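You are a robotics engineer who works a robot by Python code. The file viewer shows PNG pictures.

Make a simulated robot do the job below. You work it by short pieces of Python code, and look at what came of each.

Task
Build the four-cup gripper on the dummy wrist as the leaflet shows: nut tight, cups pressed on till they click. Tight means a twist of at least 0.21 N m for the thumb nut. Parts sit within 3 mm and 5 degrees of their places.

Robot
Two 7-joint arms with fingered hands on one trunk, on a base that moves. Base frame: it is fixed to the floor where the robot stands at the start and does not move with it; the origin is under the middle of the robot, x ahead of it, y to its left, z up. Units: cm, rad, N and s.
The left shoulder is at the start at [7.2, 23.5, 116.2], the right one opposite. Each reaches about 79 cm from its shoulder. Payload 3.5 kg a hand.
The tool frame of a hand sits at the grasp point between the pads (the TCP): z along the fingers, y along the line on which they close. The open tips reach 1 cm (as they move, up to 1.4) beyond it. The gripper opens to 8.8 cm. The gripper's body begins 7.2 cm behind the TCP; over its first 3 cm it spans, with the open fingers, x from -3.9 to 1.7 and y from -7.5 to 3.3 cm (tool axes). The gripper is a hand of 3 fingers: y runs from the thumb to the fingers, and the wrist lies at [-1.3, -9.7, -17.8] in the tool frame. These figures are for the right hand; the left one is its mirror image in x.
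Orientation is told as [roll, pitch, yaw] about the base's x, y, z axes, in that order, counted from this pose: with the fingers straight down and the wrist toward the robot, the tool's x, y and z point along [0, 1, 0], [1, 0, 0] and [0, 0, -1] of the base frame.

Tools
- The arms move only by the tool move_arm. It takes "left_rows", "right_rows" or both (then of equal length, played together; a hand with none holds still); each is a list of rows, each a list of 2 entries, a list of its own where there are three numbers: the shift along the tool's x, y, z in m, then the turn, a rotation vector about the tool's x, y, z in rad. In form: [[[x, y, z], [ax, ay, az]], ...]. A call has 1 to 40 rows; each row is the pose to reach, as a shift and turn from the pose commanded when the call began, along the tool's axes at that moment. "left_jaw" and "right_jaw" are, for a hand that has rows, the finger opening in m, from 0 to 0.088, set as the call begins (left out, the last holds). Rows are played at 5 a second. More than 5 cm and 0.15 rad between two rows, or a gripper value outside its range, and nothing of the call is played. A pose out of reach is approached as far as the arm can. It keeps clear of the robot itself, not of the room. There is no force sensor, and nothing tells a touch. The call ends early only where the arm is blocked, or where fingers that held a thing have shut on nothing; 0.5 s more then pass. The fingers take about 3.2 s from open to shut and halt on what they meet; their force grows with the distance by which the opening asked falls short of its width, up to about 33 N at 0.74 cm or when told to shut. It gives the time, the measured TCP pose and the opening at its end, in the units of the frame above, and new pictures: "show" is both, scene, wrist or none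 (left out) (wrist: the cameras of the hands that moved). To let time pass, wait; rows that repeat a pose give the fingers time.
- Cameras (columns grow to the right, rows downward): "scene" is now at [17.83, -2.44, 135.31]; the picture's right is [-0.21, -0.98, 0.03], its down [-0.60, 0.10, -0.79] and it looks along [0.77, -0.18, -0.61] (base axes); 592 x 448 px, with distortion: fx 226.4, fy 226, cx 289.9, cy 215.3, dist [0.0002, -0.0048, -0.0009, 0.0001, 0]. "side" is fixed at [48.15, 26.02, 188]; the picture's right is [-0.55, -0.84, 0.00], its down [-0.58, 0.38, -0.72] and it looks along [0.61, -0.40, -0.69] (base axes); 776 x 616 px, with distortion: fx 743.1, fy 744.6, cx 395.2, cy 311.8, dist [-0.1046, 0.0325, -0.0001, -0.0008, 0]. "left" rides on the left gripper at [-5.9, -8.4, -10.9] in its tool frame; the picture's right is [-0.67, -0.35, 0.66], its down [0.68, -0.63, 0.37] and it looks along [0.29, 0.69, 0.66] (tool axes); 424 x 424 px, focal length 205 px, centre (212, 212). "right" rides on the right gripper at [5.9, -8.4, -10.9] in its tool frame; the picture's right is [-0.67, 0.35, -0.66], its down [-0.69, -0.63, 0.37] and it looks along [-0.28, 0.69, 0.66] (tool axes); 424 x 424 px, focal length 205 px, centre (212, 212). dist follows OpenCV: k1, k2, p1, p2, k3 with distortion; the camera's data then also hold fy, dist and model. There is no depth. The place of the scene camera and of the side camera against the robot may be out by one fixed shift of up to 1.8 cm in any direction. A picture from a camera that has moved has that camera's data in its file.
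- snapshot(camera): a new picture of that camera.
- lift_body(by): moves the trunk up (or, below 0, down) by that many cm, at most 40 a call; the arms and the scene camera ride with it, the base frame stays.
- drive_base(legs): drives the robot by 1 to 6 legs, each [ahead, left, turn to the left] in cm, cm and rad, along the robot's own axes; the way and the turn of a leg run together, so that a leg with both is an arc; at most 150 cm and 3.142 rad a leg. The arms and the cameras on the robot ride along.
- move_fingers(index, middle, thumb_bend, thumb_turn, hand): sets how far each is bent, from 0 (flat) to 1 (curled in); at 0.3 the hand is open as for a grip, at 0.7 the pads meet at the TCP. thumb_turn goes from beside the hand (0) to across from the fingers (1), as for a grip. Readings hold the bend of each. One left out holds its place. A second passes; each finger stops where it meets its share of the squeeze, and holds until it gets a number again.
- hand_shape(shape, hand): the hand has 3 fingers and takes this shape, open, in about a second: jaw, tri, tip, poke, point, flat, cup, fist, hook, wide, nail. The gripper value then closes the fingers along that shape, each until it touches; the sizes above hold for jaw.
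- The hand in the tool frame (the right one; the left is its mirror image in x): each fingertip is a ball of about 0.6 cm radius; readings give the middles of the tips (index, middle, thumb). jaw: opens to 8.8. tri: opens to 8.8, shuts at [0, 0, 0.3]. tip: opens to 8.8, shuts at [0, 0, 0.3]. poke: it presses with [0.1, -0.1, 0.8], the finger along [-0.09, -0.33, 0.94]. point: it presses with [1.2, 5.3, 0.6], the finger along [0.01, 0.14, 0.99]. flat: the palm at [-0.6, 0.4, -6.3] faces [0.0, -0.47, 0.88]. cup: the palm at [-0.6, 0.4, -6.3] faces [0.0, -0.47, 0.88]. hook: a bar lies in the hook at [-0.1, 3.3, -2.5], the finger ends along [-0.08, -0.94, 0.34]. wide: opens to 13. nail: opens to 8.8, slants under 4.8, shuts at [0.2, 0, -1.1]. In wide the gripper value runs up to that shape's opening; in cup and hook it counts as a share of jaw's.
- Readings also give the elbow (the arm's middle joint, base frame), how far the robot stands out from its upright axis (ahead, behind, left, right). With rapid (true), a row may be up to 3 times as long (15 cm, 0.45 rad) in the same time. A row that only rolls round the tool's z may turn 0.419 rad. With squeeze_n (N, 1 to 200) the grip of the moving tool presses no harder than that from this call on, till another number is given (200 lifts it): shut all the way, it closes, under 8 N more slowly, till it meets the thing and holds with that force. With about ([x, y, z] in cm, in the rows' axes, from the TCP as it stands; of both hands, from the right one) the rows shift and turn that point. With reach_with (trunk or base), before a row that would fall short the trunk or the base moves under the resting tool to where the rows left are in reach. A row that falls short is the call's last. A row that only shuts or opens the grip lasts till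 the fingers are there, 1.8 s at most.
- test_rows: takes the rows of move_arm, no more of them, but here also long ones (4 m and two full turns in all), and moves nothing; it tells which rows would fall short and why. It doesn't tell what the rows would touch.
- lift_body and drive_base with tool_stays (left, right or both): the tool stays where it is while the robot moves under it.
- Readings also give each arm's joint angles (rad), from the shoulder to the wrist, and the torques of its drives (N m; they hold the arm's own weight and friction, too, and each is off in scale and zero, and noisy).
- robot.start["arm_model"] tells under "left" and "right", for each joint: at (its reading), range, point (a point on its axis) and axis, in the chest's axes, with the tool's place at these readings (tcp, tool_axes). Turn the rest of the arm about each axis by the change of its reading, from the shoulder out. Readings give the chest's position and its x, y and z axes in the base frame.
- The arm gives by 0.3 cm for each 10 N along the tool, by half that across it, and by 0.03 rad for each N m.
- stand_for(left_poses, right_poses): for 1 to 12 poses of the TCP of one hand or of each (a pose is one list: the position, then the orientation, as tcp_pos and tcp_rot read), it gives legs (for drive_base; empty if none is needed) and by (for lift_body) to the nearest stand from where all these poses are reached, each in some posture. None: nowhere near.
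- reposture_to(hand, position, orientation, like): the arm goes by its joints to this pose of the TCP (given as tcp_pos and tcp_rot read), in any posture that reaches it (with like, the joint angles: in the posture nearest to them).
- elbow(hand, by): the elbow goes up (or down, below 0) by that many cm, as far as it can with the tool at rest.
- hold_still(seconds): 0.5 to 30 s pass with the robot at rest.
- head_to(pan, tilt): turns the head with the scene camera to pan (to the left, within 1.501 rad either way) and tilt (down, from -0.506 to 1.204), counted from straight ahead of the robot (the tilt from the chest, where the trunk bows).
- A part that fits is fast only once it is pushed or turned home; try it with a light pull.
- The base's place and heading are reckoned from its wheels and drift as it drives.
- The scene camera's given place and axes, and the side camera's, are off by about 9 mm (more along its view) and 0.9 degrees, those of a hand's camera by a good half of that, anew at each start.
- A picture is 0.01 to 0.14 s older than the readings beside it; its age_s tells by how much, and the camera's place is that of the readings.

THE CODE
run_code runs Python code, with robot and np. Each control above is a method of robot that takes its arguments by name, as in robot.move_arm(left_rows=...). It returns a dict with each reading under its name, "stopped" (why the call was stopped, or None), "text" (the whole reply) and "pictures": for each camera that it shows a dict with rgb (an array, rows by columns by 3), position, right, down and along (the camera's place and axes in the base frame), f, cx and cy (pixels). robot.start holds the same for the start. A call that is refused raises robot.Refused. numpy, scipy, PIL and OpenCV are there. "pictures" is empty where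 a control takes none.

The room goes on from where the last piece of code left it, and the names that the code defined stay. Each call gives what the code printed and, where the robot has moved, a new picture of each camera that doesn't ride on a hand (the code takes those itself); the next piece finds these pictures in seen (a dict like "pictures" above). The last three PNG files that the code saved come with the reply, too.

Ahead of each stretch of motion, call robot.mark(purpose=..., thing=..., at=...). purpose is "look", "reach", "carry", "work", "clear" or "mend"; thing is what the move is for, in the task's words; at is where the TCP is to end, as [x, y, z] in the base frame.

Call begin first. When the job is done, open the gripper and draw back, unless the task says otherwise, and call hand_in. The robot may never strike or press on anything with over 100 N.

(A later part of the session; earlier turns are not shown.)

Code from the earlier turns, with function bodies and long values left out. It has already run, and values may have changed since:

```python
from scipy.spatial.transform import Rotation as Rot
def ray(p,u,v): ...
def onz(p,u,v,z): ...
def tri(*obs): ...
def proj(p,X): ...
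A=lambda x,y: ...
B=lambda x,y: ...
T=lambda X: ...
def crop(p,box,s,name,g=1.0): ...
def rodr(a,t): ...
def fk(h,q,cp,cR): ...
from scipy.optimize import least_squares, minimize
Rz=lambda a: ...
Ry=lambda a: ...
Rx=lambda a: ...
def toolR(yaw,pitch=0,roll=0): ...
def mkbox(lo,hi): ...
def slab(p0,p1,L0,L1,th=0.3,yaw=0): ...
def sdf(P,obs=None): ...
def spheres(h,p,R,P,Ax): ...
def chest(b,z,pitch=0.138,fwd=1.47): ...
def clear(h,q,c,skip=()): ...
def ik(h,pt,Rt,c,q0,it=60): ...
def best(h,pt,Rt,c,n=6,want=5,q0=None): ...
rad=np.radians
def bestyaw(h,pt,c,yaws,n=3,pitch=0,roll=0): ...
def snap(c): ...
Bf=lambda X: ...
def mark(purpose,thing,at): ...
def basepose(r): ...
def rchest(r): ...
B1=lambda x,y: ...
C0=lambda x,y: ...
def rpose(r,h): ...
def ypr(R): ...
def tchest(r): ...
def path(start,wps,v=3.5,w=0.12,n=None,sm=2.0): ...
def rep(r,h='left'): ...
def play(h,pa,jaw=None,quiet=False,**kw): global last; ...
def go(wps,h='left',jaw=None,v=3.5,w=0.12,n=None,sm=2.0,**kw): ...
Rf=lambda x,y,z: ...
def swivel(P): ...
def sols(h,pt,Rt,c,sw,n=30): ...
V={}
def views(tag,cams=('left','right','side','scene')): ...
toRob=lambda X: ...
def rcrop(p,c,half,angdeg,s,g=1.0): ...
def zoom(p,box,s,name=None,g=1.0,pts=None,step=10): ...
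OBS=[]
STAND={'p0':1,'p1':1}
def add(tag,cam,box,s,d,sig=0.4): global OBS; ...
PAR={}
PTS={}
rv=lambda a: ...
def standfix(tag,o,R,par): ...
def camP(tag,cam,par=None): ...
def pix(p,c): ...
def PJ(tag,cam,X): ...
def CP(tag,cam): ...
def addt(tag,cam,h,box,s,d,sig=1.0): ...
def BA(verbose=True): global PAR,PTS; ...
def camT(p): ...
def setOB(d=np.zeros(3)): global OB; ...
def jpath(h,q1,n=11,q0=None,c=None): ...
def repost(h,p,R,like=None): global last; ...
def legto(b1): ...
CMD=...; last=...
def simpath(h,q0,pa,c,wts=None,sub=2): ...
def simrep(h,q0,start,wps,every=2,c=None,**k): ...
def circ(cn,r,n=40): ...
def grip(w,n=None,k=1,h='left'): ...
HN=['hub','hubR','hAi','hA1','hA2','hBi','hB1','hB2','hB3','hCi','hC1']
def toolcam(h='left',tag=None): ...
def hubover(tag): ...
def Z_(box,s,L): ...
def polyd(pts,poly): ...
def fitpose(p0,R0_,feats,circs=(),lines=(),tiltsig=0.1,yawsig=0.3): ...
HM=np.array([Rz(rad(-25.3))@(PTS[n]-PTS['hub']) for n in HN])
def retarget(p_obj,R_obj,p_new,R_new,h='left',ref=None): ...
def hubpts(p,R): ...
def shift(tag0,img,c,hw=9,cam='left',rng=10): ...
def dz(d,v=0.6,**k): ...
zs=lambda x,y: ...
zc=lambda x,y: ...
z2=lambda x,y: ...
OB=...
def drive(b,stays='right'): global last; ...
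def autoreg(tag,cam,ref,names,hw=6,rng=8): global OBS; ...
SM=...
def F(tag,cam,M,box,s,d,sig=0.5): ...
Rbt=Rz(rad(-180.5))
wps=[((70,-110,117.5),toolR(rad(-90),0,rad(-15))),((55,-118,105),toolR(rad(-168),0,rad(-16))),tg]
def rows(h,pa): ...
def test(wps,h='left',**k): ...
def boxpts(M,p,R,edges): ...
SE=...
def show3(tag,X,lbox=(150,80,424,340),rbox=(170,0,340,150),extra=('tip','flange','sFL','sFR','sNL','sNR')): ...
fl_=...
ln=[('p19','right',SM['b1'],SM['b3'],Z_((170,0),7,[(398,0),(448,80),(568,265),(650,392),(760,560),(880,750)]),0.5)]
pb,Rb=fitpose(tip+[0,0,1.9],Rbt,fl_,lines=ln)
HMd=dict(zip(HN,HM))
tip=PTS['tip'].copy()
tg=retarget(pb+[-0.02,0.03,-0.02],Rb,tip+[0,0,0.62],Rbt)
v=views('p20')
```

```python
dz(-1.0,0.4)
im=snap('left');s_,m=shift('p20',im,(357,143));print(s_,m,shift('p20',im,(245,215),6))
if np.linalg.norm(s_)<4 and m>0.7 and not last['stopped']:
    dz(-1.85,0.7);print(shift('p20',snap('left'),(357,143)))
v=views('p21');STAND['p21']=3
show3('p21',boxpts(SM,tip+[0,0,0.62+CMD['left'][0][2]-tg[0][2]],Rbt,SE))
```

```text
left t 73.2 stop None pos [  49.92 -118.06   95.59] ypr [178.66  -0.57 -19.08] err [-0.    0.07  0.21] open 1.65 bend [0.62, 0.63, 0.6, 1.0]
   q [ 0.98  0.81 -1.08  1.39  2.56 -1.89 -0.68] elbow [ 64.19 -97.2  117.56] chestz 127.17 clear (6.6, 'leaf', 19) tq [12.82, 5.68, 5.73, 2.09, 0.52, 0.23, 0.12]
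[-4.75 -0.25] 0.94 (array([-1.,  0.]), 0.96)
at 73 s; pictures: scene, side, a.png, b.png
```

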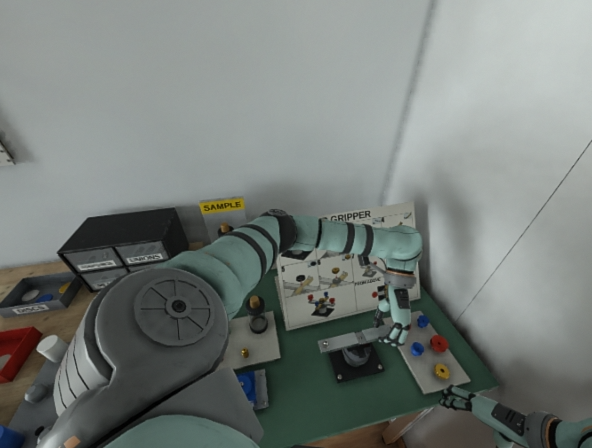

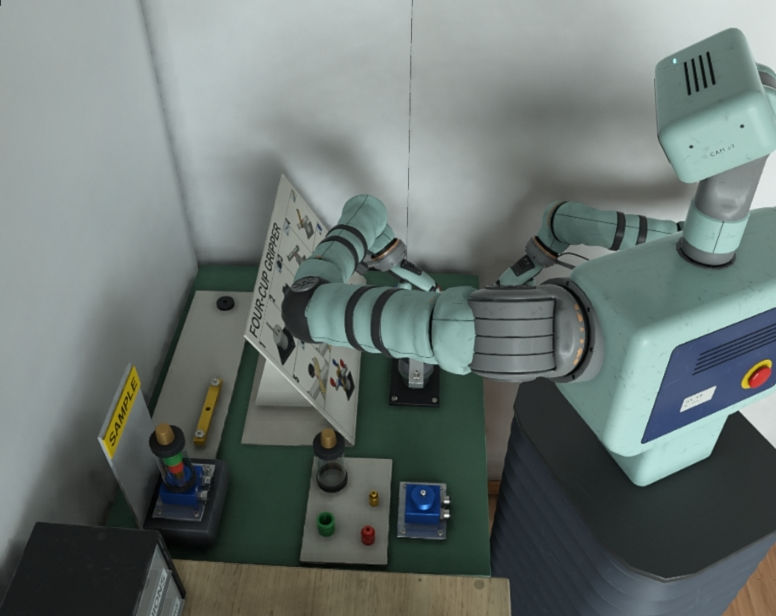

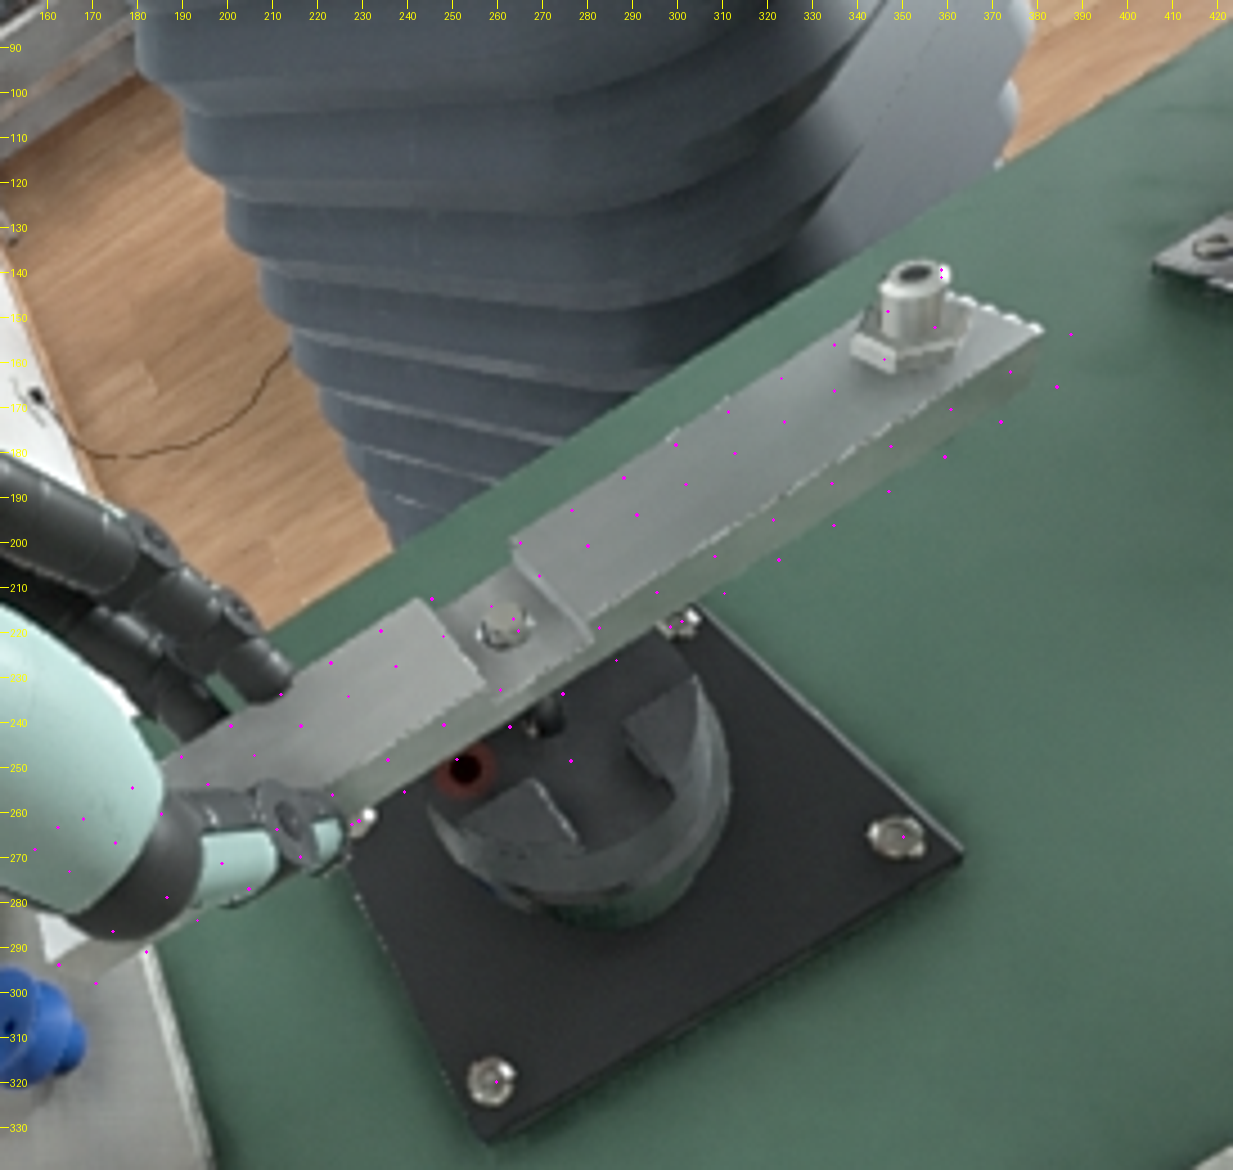

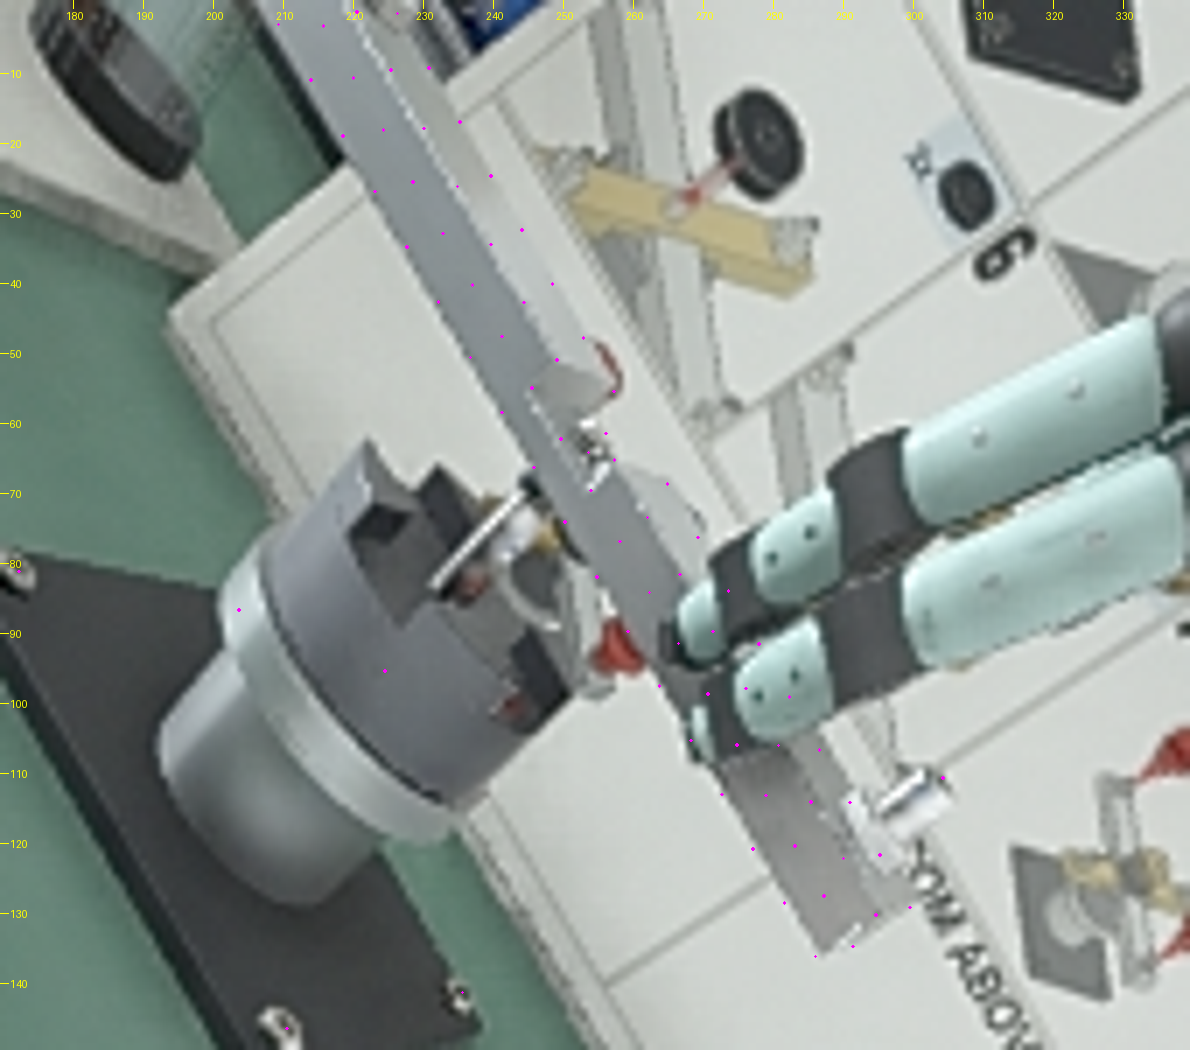

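```python
def regview(tag,cam):
    """register one view on known points only"""
    g=[o for o in OBS if o[:2]==(tag,cam) and o[2] in PTS];X=np.array([PTS[o[2]] for o in g]);uv=np.array([o[3:5] for o in g]);s_=np.repeat((0.08,0.002),3)
    def f(x):
        PAR[('v',tag,cam)]=x*s_;return np.r_[x,((PJ(tag,cam,X)-uv)/0.35).ravel()]
    o=least_squares(f,np.zeros(6));f(o.x);print('reg',tag,cam,np.abs(o.fun[6:]).max().round(1),o.x)
def regR(tag): autoreg(tag,'right','p7',['sNL','sNR','sFR','picL','lBL']);regview(tag,'right')
add('p21','left',(150,80),4.5,dict(sFL=(897,837),sFR=(491,1081)));regview('p21','left');regR('p21')
fl_=[F('p21','left',SM,(150,80),4.5,dict(hole=(505,628),nipR=(915,274),n1=(508,539),n2=(587,623),n3=(419,597),n4=(483,686),e2=(1045,329),b2=(1033,380),f2=(593,640),f4=(498,702))),
 F('p21','right',SM,(170,0),7,dict(b3=(822,953),n1=(556,362),n3=(614,460)),0.8)]
ln=[('p21','right',SM['b1'],SM['b3'],Z_((170,0),7,[(265,0),(345,140),(440,300),(505,415),(690,730),(770,865)]),0.5)]
pb,Rb=fitpose(tip,Rbt,fl_,lines=ln)
tg=retarget(pb,Rb,[pb[0],pb[1],93.1],Rbt);print(tg[0]-CMD['left'][0],ypr(tg[1]))
```

```text
reg p21 left 0.2 [ 0.92 -0.03 -0.47 -0.09  0.55 -0.28]
lBL [-0.25 -0.25] 0.98; sNL [-0.5  -0.75] 0.94; sNR [-0.5  -0.75] 0.89; sFR [-0.25 -0.25] 0.94; picL [-0.5  -0.25] 0.99; 
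reg p21 right 0.7 [ 0.89 -0.24  0.56  0.02  0.63 -0.14]
fit [  49.81 -113.49   95.09] xyz deg [   0.34    0.06 -179.52] axis [ -0.1    0.59 100.  ] sd [0.02 0.01 0.02] [0.16 0.8  0.17] rms 0.97 max 3.7
[-0.08 -0.   -2.02] [177.83  -0.64 -19.33]
at 73 s; pictures: none, as the robot has not moved
```

```python
go([(tg[0]+[-0.02,0,0],toolR(rad(178.5),rad(-0.6),rad(-19.3)))],v=0.7)
im=snap('left');s_,m=shift('p21',im,(353,143));print(s_,m)
if np.linalg.norm(s_)<5 and m>0.7 and not last['stopped']:
    dz(-0.75,0.35);print(shift('p21',snap('left'),(353,143)))
v=views('p22');STAND['p22']=3;regR('p22')
show3('p22',boxpts(SM,[tip[0],tip[1],92.36],Rbt,SE))
```

```text
left t 74.6 stop None pos [  49.78 -118.06   93.43] ypr [178.49  -0.57 -19.54] err [-0.04  0.07  0.06] open 1.65 bend [0.62, 0.63, 0.6, 1.0]
   q [ 0.96  0.78 -1.08  1.35  2.52 -1.89 -0.71] elbow [ 63.38 -97.45 116.3 ] chestz 127.17 clear (6.4, 'leaf', 21) tq [13.29, 4.57, 5.13, 1.9, 0.66, 0.16, 0.19]
[ 0.75 -0.75] 0.92
left t 76.3 stop None pos [  49.73 -117.97   92.79] ypr [178.6   -0.57 -19.37] err [-0.09  0.16  0.17] open 1.65 bend [0.62, 0.63, 0.61, 1.0]
   q [ 0.94  0.76 -1.08  1.33  2.51 -1.88 -0.73] elbow [ 62.98 -97.83 115.87] chestz 127.17 clear (6.2, 'leaf', 21) tq [12.27, 5.43, 4.99, 1.61, 0.25, -0.2, 0.04]
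(array([ 2.25, -2.25]), 0.93)
lBL [-0.25 -0.25] 0.98; sNL [-0.5  -0.75] 0.95; sNR [-0.75 -0.75] 0.93; sFR [-0.25 -0.5 ] 0.94; picL [-0.5 -0.5] 0.99; 
reg p22 right 0.9 [ 1.08 -0.2   0.53 -0.08  0.48 -0.01]
at 76 s; pictures: scene, side, a.png, b.png
```

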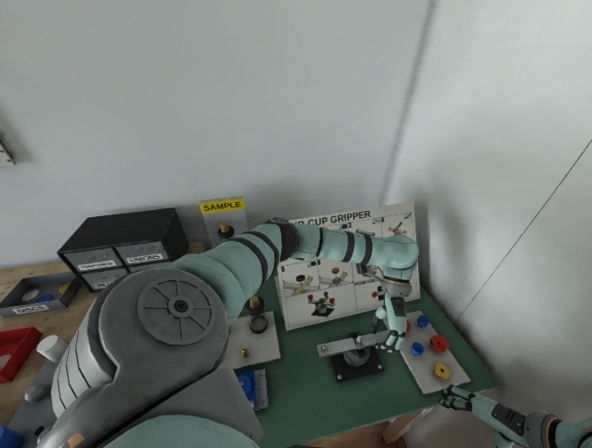

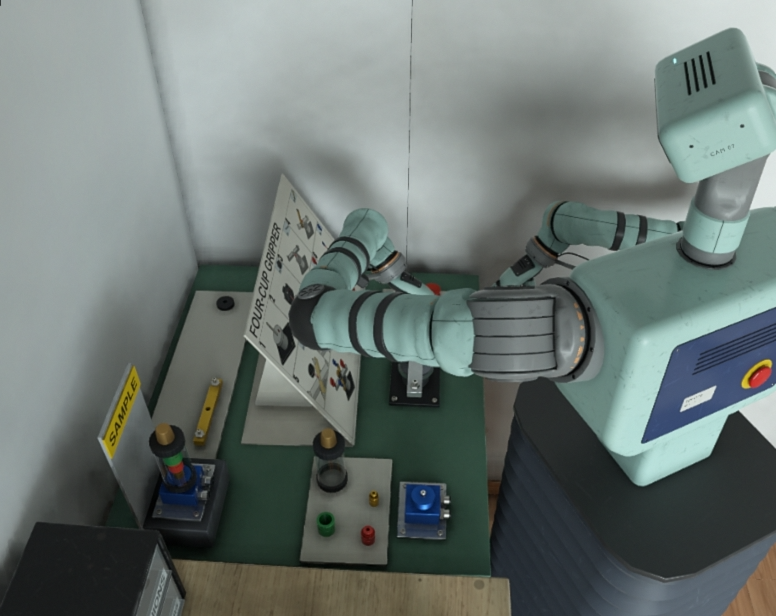

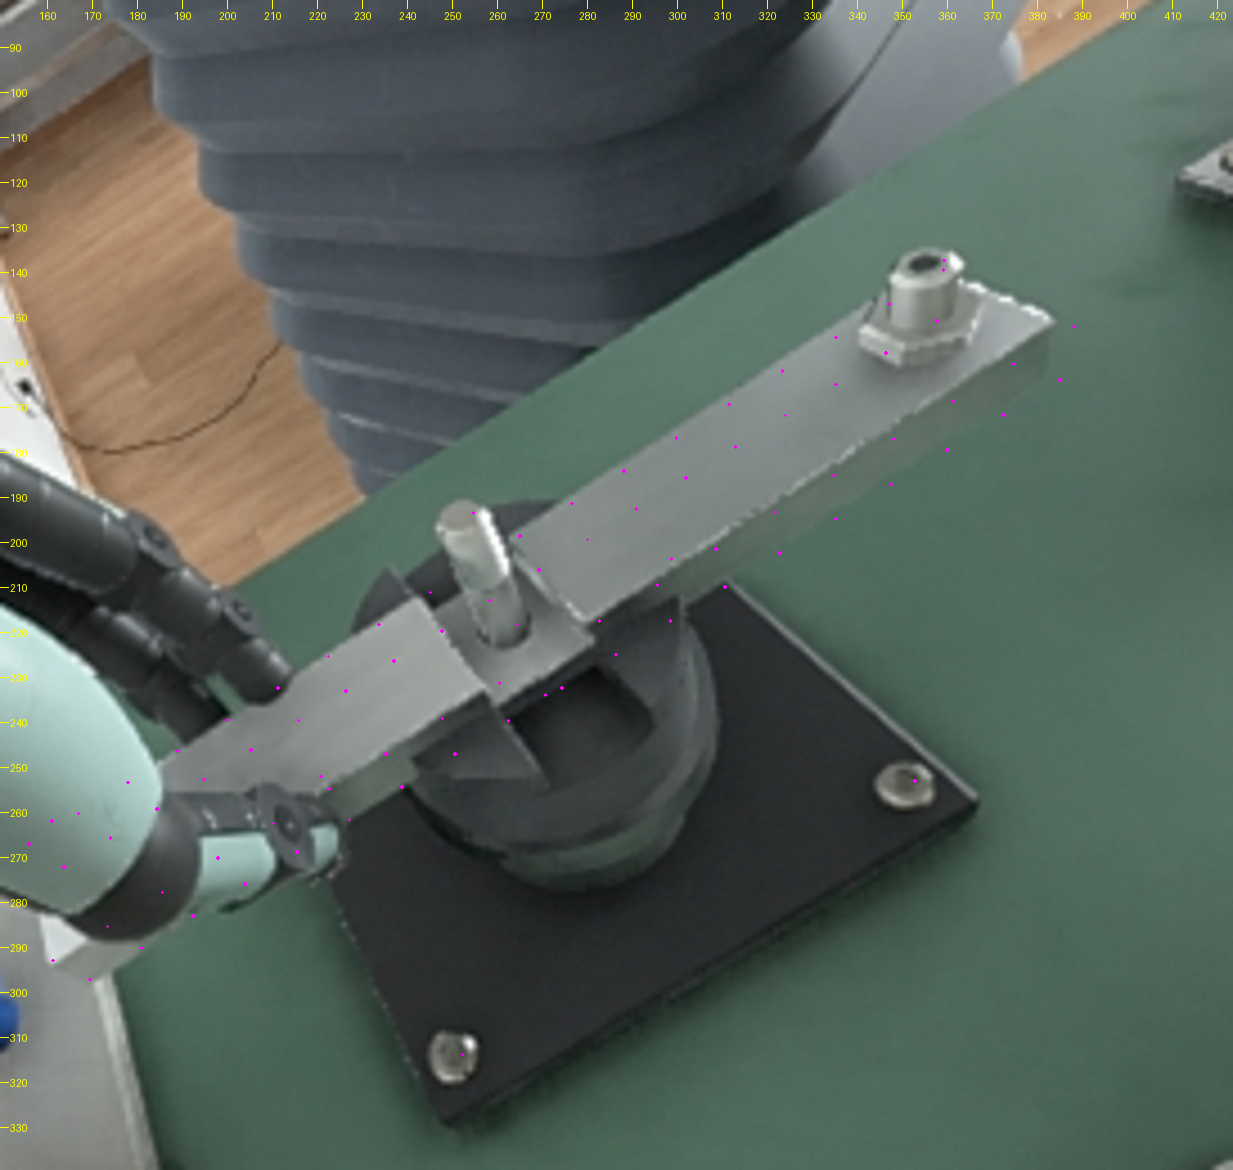

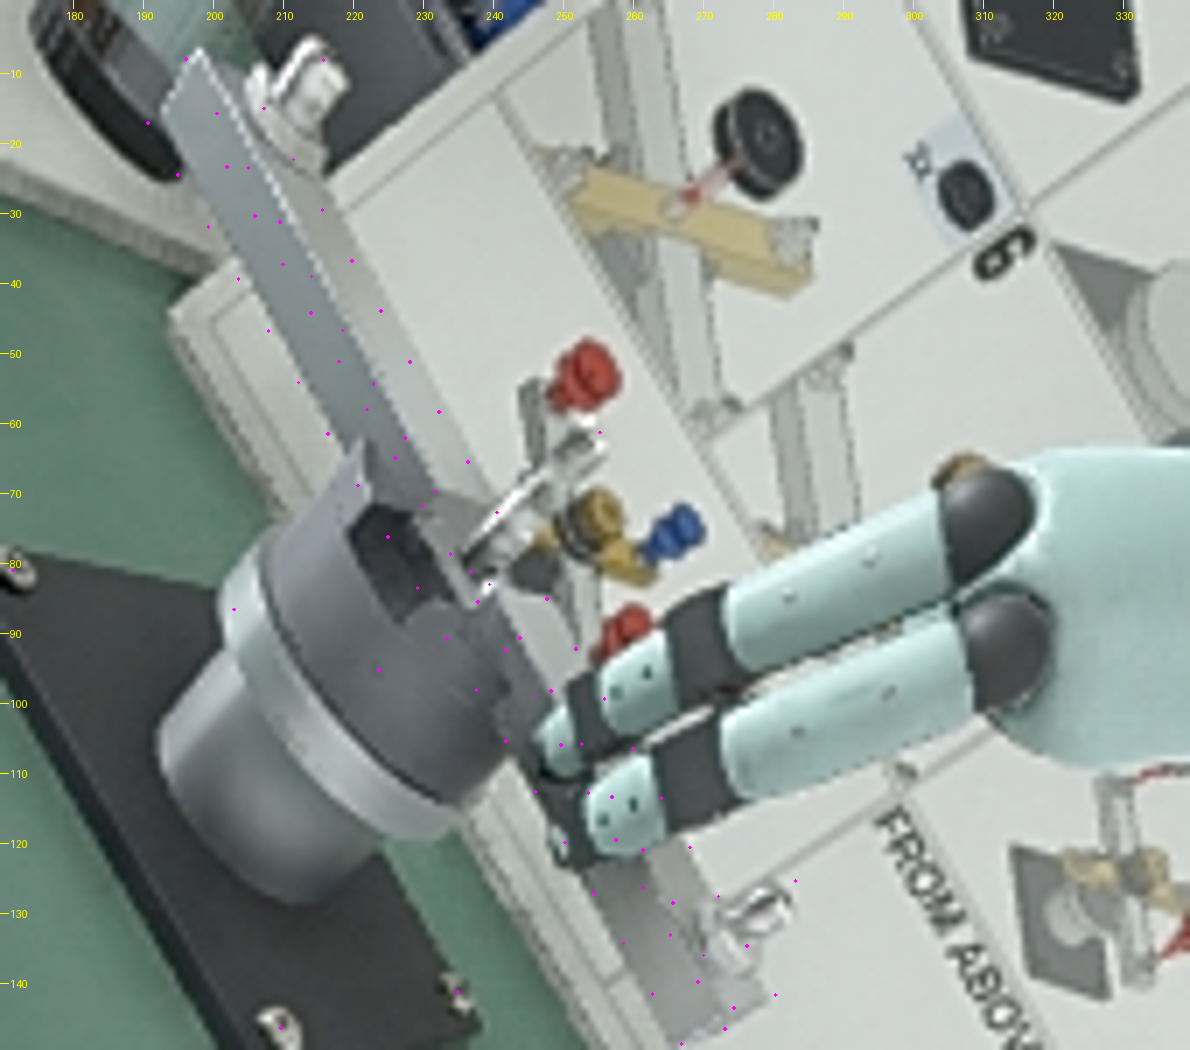

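```python
c=tchest(last)
OB['sample']=(np.array([84.5,-85,94.5]),Rz(0.9),np.array([2.6,2.6,10]))
for yw,pi,ro,Lg in [(-9,2,-9,-98.9),(-9,2,-11,-98.7),(-11,2,-10,-98.7),(-11,3,-12,-98.6)]:
    Rg=toolR(rad(yw),rad(pi),rad(ro));pgd=np.array([85.85,Lg,86.9])
    for sw in [-65,-80]:
        qg=[q for q in sols('left',pgd,Rg,c,sw,20) if q[5]<0][0];print(yw,pi,ro,sw,qg,clear('left',qg,c,('table',)),clear('left',qg,c,('table','leaf')))
Rg=toolR(rad(-11),rad(2),rad(-10));pgd=np.array([85.85,-98.7,86.9]);q=qg=[q for q in sols('left',pgd,Rg,c,-75,20) if q[5]<0][0]
for z in [89,92,95,98,101,104,108,112]:
    res=[]
    for w_ in np.arange(85.8,90.5,0.5):
        for l_ in np.arange(-101,-96.9,0.5):
            qq,e=ik('left',np.array([w_,l_,z]),Rg,c,q);res.append((clear('left',qq,c,('table',)),round(w_,1),l_,qq))
    b=max(res,key=lambda a:a[0][0]);q=b[3];print(z,b[:3])
```

```text
-9 2 -9 -65 [ 0.2   1.46 -0.81  1.54  0.83 -0.75  1.92] (2.1, 'leaf', 18) (3.2, 'sample', 17)
-9 2 -9 -80 [ 0.    1.31 -0.44  1.53  0.87 -0.88  1.72] (2.1, 'leaf', 18) (3.0, 'sample', 16)
-9 2 -11 -65 [ 0.15  1.46 -0.77  1.54  0.81 -0.71  1.92] (2.6, 'sample', 17) (2.6, 'sample', 17)
-9 2 -11 -80 [-0.03  1.31 -0.41  1.53  0.86 -0.84  1.71] (2.5, 'sample', 17) (2.5, 'sample', 17)
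-11 2 -10 -65 [ 0.16  1.46 -0.77  1.53  0.82 -0.7   1.86] (2.5, 'sample', 17) (2.5, 'sample', 17)
-11 2 -10 -80 [-0.03  1.31 -0.41  1.52  0.87 -0.83  1.66] (2.4, 'sample', 17) (2.4, 'sample', 17)
-11 3 -12 -65 [ 0.13  1.46 -0.74  1.52  0.85 -0.65  1.82] (1.8, 'sample', 17) (1.8, 'sample', 17)
-11 3 -12 -80 [-0.05  1.31 -0.39  1.51  0.91 -0.78  1.62] (1.7, 'sample', 17) (1.7, 'sample', 17)
89 ((2.8, 'leaf', 18), np.float64(88.8), np.float64(-101.0))
92 ((2.4, 'sign', 2), np.float64(89.8), np.float64(-101.0))
95 ((2.3, 'leaf', 18), np.float64(89.8), np.float64(-101.0))
98 ((2.7, 'leaf', 0), np.float64(89.3), np.float64(-101.0))
101 ((2.8, 'sign', 3), np.float64(89.3), np.float64(-101.0))
104 ((4.0, 'sign', 3), np.float64(87.8), np.float64(-101.0))
108 ((5.8, 'leaf', 8), np.float64(86.3), np.float64(-101.0))
112 ((7.3, 'leaf', 9), np.float64(85.8), np.float64(-101.0))
at 76 s; pictures: none, as the robot has not moved
```

```python
Rg=toolR(rad(-10),rad(2),rad(-9));pgd=np.array([85.8,-98.9,86.9]);p0=CMD['left'][0]
wdown=[((89.5,-100.3,94),Rg),((87.2,-99.2,90.6),Rg),((85.9,-98.9,88.6),Rg),(pgd,Rg)]
wto=[(p0+[0.3,-0.5,6],None),((70,-110,116.5),toolR(rad(-95),0,rad(-12))),((87,-102,116.5),toolR(rad(-18),rad(2),rad(-9))),((89.3,-101,104),Rg),((89.5,-100.6,97),Rg)]
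q1,st=simrep('left',last['left_joint angles'],CMD['left'],wto,4)
q2,st=simrep('left',q1,st,wdown,1,v=1.2,sm=0.7);test(wto+wdown)
```

```text
0 [  49.89 -118.24   94.  ] 179 [ 0.97  0.77 -1.08  1.33  2.54 -1.9  -0.71] [ 63.37 -97.78 116.5 ] (6.5, 'leaf', 21)
4 [  53.98 -116.95  102.09] -165 [ 0.99  1.05 -0.99  1.54  2.62 -1.78 -0.53] [ 67.38 -92.43 121.52] (6.6, 'leaf', 21)
8 [  60.24 -114.24  107.72] -137 [ 0.89  1.38 -0.87  1.7   2.6  -1.5  -0.38] [ 69.32 -83.75 126.43] (7.0, 'leaf', 2)
12 [  66.5  -111.52  113.35] -110 [ 0.8   1.69 -0.79  1.78  2.59 -1.23 -0.24] [ 68.11 -76.58 132.51] (7.2, 'leaf', 9)
16 [  72.65 -108.75  116.5 ] -83 [ 0.74  1.93 -0.81  1.81  2.51 -0.97 -0.02] [ 65.42 -72.38 137.45] (6.4, 'leaf', 7)
20 [  78.68 -105.91  116.5 ] -56 [ 0.66  2.04 -0.82  1.81  2.23 -0.8   0.44] [ 63.81 -70.97 139.66] (8.0, 'leaf', 9)
24 [  84.71 -103.08  116.5 ] -28 [ 0.57  2.04 -0.75  1.75  1.89 -0.89  1.08] [ 63.82 -71.17 139.81] (8.3, 'back', 6)
28 [  88.56 -101.32  108.03] -13 [ 0.47  1.88 -0.79  1.68  1.53 -0.89  1.5 ] [ 66.14 -72.51 135.35] (4.5, 'back', 6)
32 [  89.5 -100.6   97. ] -10 [ 0.38  1.65 -0.86  1.56  1.21 -0.78  1.66] [ 67.73 -73.87 128.62] (2.6, 'leaf', 18)
min clear (2.6, 'leaf', 18) limit margins [1.53 0.51 1.48 0.69 0.23 0.94 1.34] max step [0.04 0.09 0.04 0.06 0.11 0.07 0.16] end [ 0.38  1.65 -0.86  1.56  1.21 -0.78  1.66]
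0 [  89.5  -100.56   96.56] -10 [ 0.38  1.64 -0.86  1.55  1.2  -0.78  1.66] [ 67.76 -73.91 128.34] (2.4, 'leaf', 18)
1 [  89.5  -100.47   95.69] -10 [ 0.37  1.63 -0.86  1.54  1.18 -0.76  1.67] [ 67.8  -74.   127.77] (2.1, 'leaf', 18)
2 [  89.46 -100.35   94.62] -10 [ 0.36  1.6  -0.87  1.52  1.15 -0.75  1.68] [ 67.83 -74.1  127.07] (1.9, 'leaf', 18)
3 [  89.18 -100.16   93.63] -10 [ 0.35  1.59 -0.87  1.52  1.11 -0.74  1.7 ] [ 67.82 -74.08 126.55] (1.7, 'leaf', 18)
4 [ 88.64 -99.89  92.74] -10 [ 0.33  1.58 -0.87  1.53  1.07 -0.73  1.74] [ 67.76 -73.92 126.2 ] (1.5, 'leaf', 18)
5 [ 88.05 -99.61  91.86] -10 [ 0.31  1.57 -0.87  1.55  1.02 -0.73  1.78] [ 67.69 -73.74 125.86] (1.3, 'leaf', 18)
6 [ 87.46 -99.34  90.99] -10 [ 0.28  1.56 -0.87  1.56  0.97 -0.72  1.82] [ 67.61 -73.57 125.47] (1.4, 'leaf', 18)
7 [ 86.87 -99.13  90.09] -10 [ 0.26  1.55 -0.86  1.57  0.93 -0.72  1.86] [ 67.53 -73.43 125.  ] (1.5, 'leaf', 18)
8 [ 86.31 -99.    89.17] -10 [ 0.25  1.53 -0.86  1.57  0.89 -0.73  1.9 ] [ 67.45 -73.34 124.43] (1.6, 'leaf', 18)
9 [ 85.94 -98.92  88.19] -10 [ 0.23  1.51 -0.86  1.57  0.85 -0.73  1.92] [ 67.37 -73.34 123.71] (1.8, 'leaf', 18)
10 [ 85.83 -98.9   87.33] -10 [ 0.23  1.49 -0.86  1.55  0.83 -0.72  1.92] [ 67.31 -73.44 123.02] (2.1, 'leaf', 18)
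11 [ 85.8 -98.9  86.9] -10 [ 0.23  1.47 -0.86  1.54  0.82 -0.72  1.92] [ 67.28 -73.51 122.65] (2.2, 'leaf', 18)
min clear (1.3, 'leaf', 18) limit margins [1.38 0.92 1.69 0.94 1.66 2.09 1.08] max step [0.02 0.02 0.   0.02 0.05 0.01 0.04] end [ 0.23  1.47 -0.86  1.54  0.82 -0.72  1.92]
every row is in reach
at 76 s; pictures: scene, side
```

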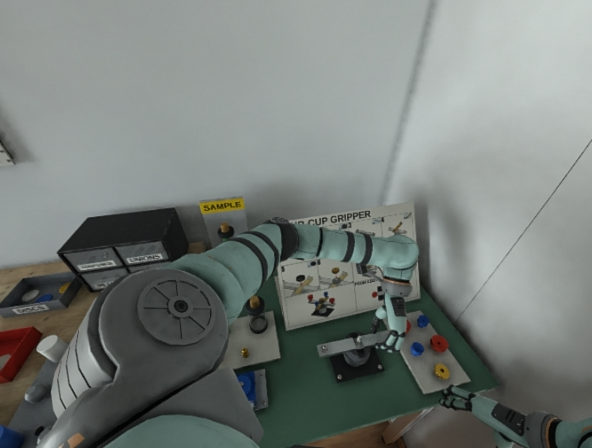

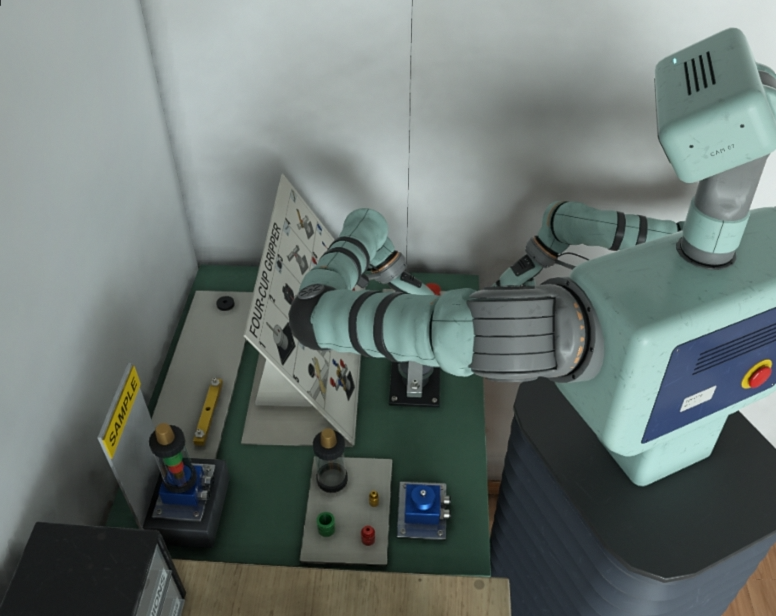

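```python
mark('clear','silver bar',p0+[0,0,6])
grip(3.7,None,1)
mark('reach','gold bar',pgd)
wto[-1]=((89.5,-100.2,97),Rg)
go(wto)
v=views('p23');STAND['p23']=3;regR('p23')
zoom(v['left'],(210,140,424,380),5,'a.png',1.2,PJ('p23','left',[PTS[n] for n in ['gold','goldL','goldR','mNL']]))
zoom(v['right'],(170,0,300,160),7,'b.png',1.4,PJ('p23','right',boxpts(SM,[tip[0],tip[1],92.36],Rbt,SE)))
zoom(v['scene'],(200,160,330,280),8,'c.png',1.3)
```

```text
left t 77.6 stop None pos [  49.72 -117.93   92.74] ypr [178.6   -0.57 -19.48] err [-0.1   0.2   0.12] open 3.83 bend [0.53, 0.53, 0.53, 1.0]
   q [ 0.94  0.76 -1.08  1.33  2.51 -1.88 -0.73] elbow [ 62.98 -97.83 115.87] chestz 127.17 clear (6.2, 'leaf', 21) tq [12.8, 5.18, 4.96, 1.84, 0.4, 0.07, 0.08]
tips [[-0.5, 2.47, 0.27], [0.91, 2.48, 0.29], [0.03, -2.59, 0.24]]
left t 85.2 stop None pos [  89.62 -100.24   97.07] ypr [-10.2    2.12  -9.34] err [ 0.12 -0.04  0.07] open 3.75 bend [0.53, 0.53, 0.53, 1.0]
   q [ 0.38  1.68 -0.87  1.57  1.21 -0.76  1.66] elbow [ 67.65 -73.62 129.13] chestz 127.17 clear (2.1, 'sign', 3) tq [6.35, 12.3, 5.15, -0.46, -0.15, 0.03, 0.06]
lBL [-0.25 -0.25] 0.98; sNL [-0.5  -0.75] 0.94; sNR [-0.75 -0.75] 0.88; sFR [-0.25 -0.25] 0.92; picL [-0.25 -0.25] 0.99; 
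reg p23 right 0.4 [ 0.5  -0.38  0.04  0.43  0.42 -0.27]
at 85 s; pictures: scene, side, a.png, b.png, c.png
```

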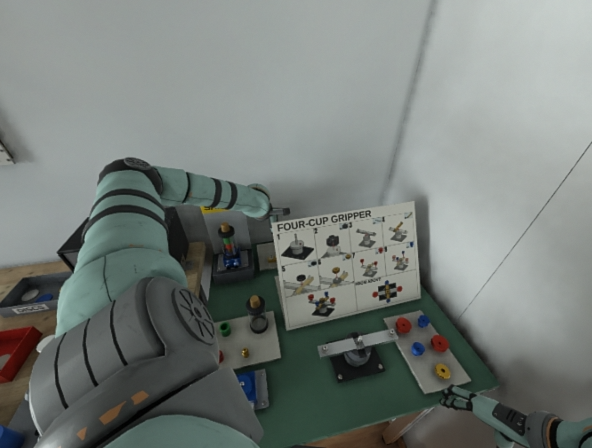

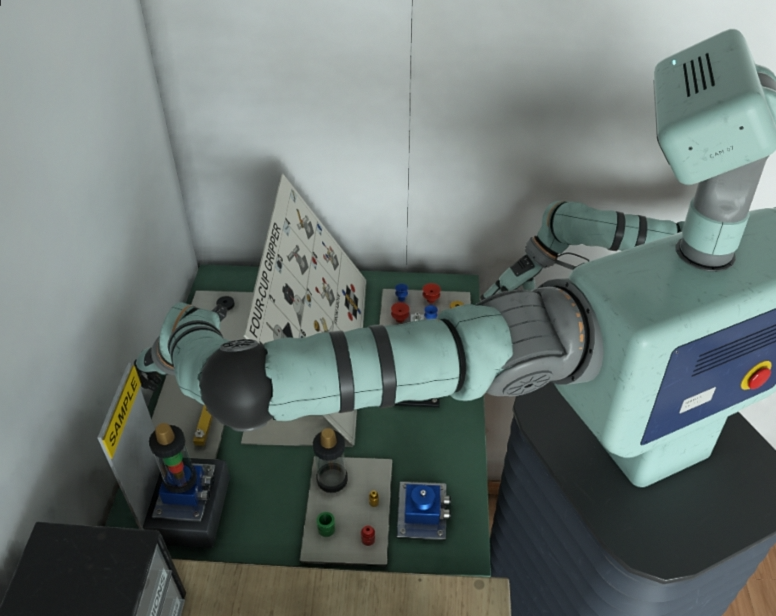

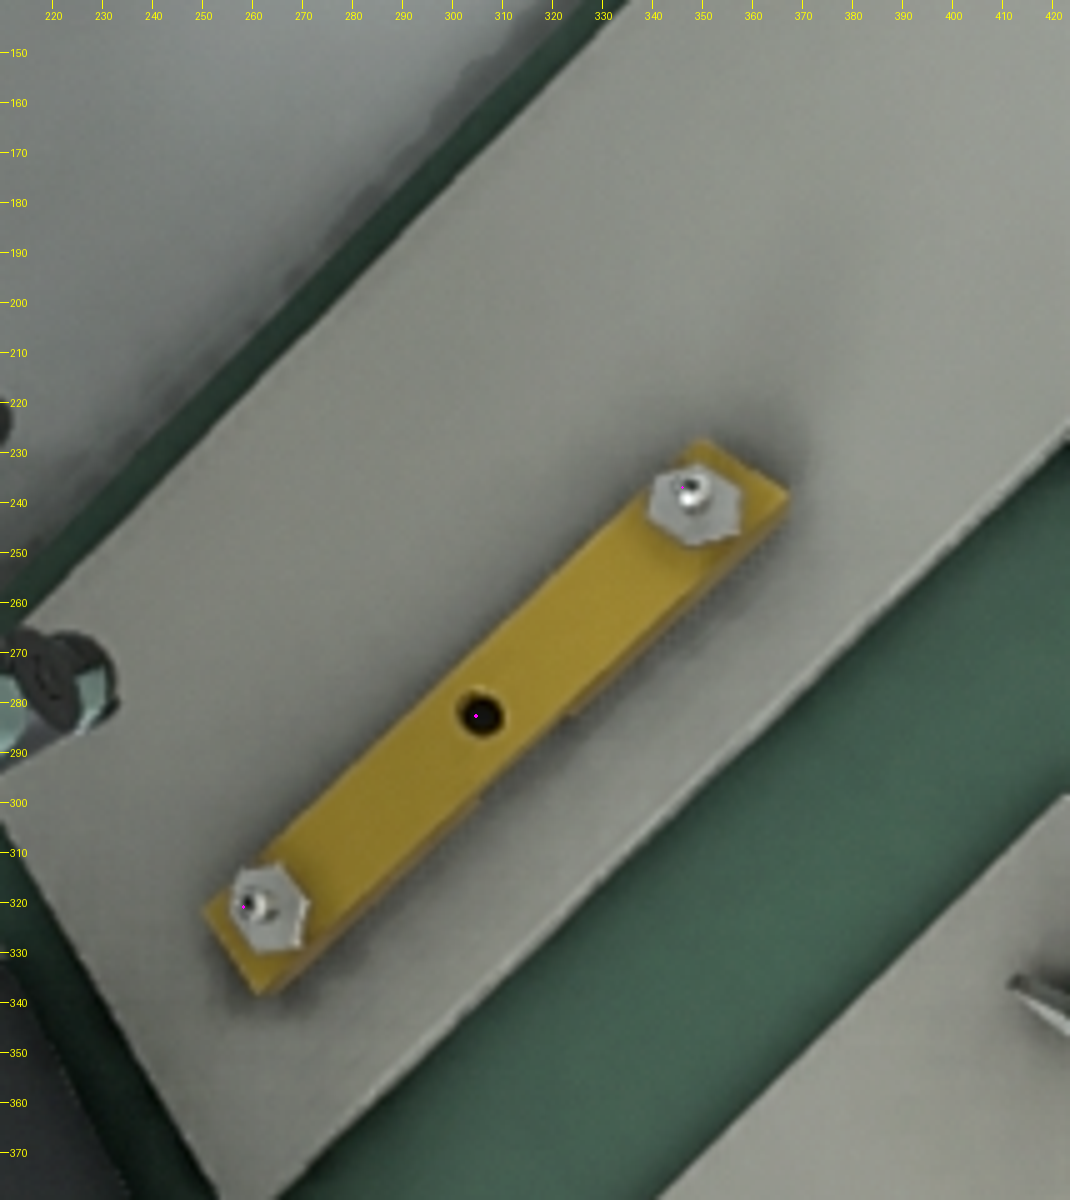

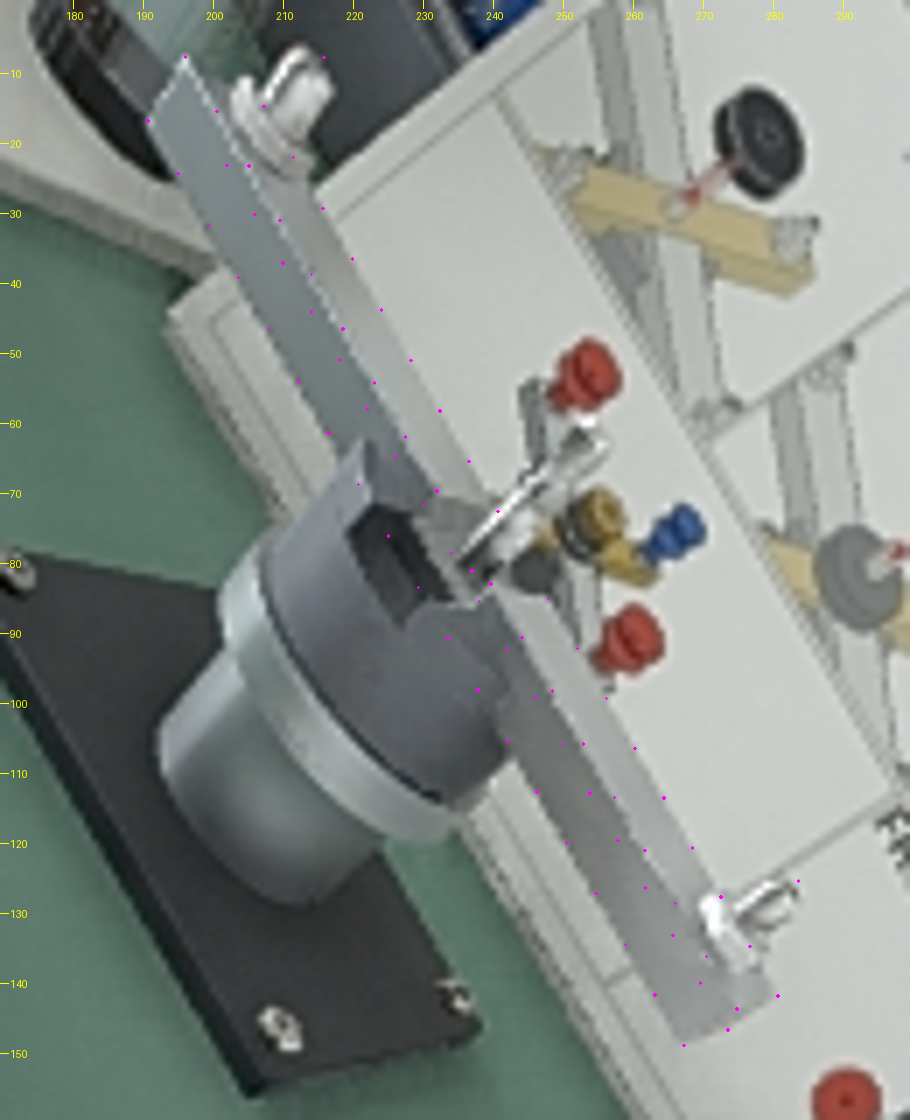

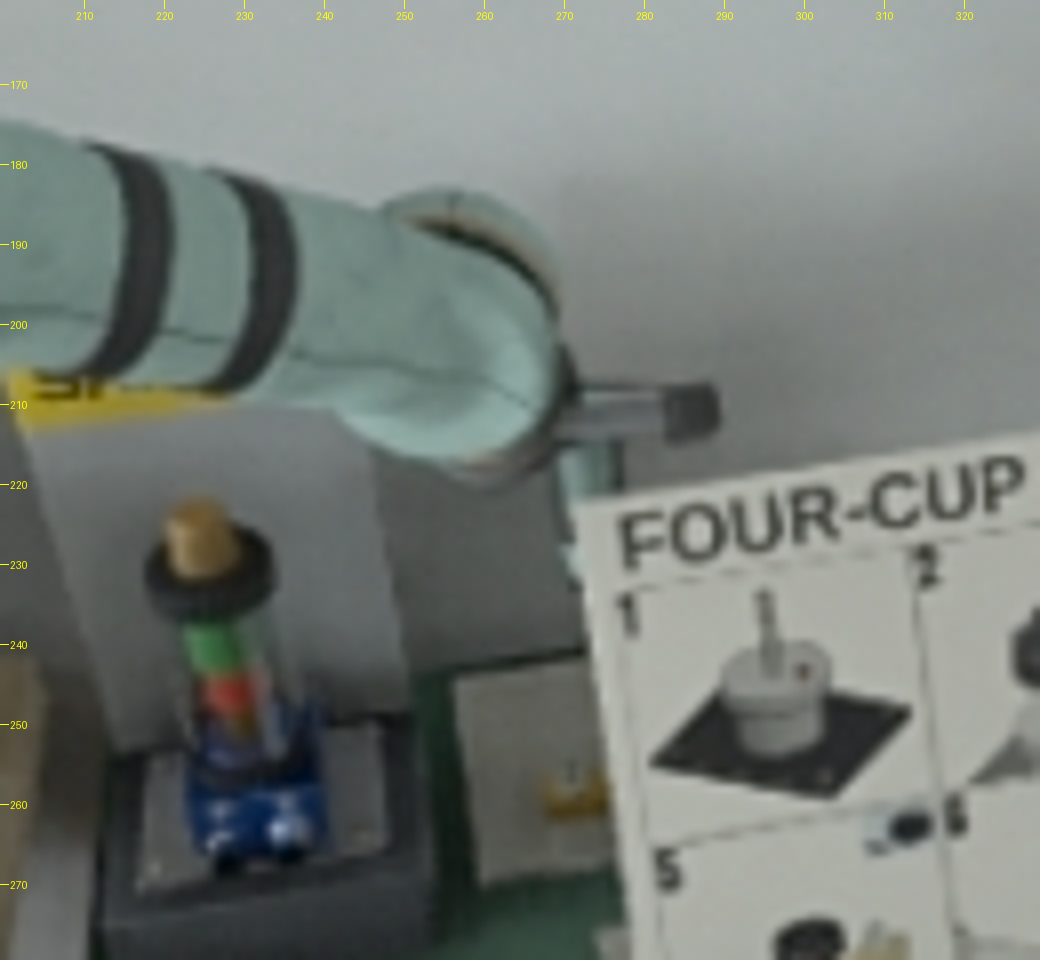

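```python
l23=CP('p23','left')
for xy in [(703,437),(791,492),(201,909),(258,995)]: print(onz(l23,*Z_((210,140),5,[xy])[0],87.0)-PTS['gold'])
pgd=np.array([85.78,-99.1,86.9])
wdown=[((89.4,-99.8,94),Rg),((87.2,-99.0,90.6),Rg),((85.9,-99.0,88.6),Rg),(pgd,Rg)]
go(wdown,v=1.6,sm=0.7)
v=views('p24');STAND['p24']=3;zoom(v['left'],(150,120,400,330),5,'a.png',1.3,PJ('p24','left',[PTS[n] for n in ['gold','goldL','goldR']]))
if not last['stopped']:
    grip(0,30,2)
    v=views('p25');STAND['p25']=3;zoom(v['left'],(150,120,400,330),5,'b.png',1.3,PJ('p25','left',[PTS[n] for n in ['gold','goldL','goldR']]))
zoom(v['scene'],(200,160,330,280),8,'c.png',1.3)
```

```text
[ 0.7  -7.16  0.  ]
[-1.05 -7.13  0.  ]
[1.06 6.9  0.  ]
[-0.8   6.95  0.  ]
left t 87.5 stop None pos [ 85.9  -99.08  86.98] ypr [-10.43   2.18  -9.17] err [0.12 0.02 0.08] open 3.75 bend [0.53, 0.54, 0.53, 1.0]
   q [ 0.23  1.49 -0.86  1.56  0.82 -0.72  1.93] elbow [ 67.48 -73.69 123.09] chestz 127.17 clear (2.1, 'leaf', 18) tq [4.98, 12.49, 4.67, 0.38, -0.18, -0.04, 0.11]
left t 89.4 stop None pos [ 85.89 -99.09  86.99] ypr [-10.43   2.18  -9.17] err [0.11 0.01 0.09] open 0.99 bend [0.66, 0.66, 0.63, 1.0]
   q [ 0.23  1.49 -0.86  1.56  0.82 -0.72  1.93] elbow [ 67.48 -73.69 123.09] chestz 127.17 clear (2.1, 'leaf', 18) tq [5.33, 12.66, 4.69, 0.27, -0.14, 0.06, 0.06]
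tips [[-0.43, 1.1, 0.26], [0.8, 1.08, 0.34], [0.14, -1.31, 0.23]]
at 89 s; pictures: scene, side, a.png, b.png, c.png
```

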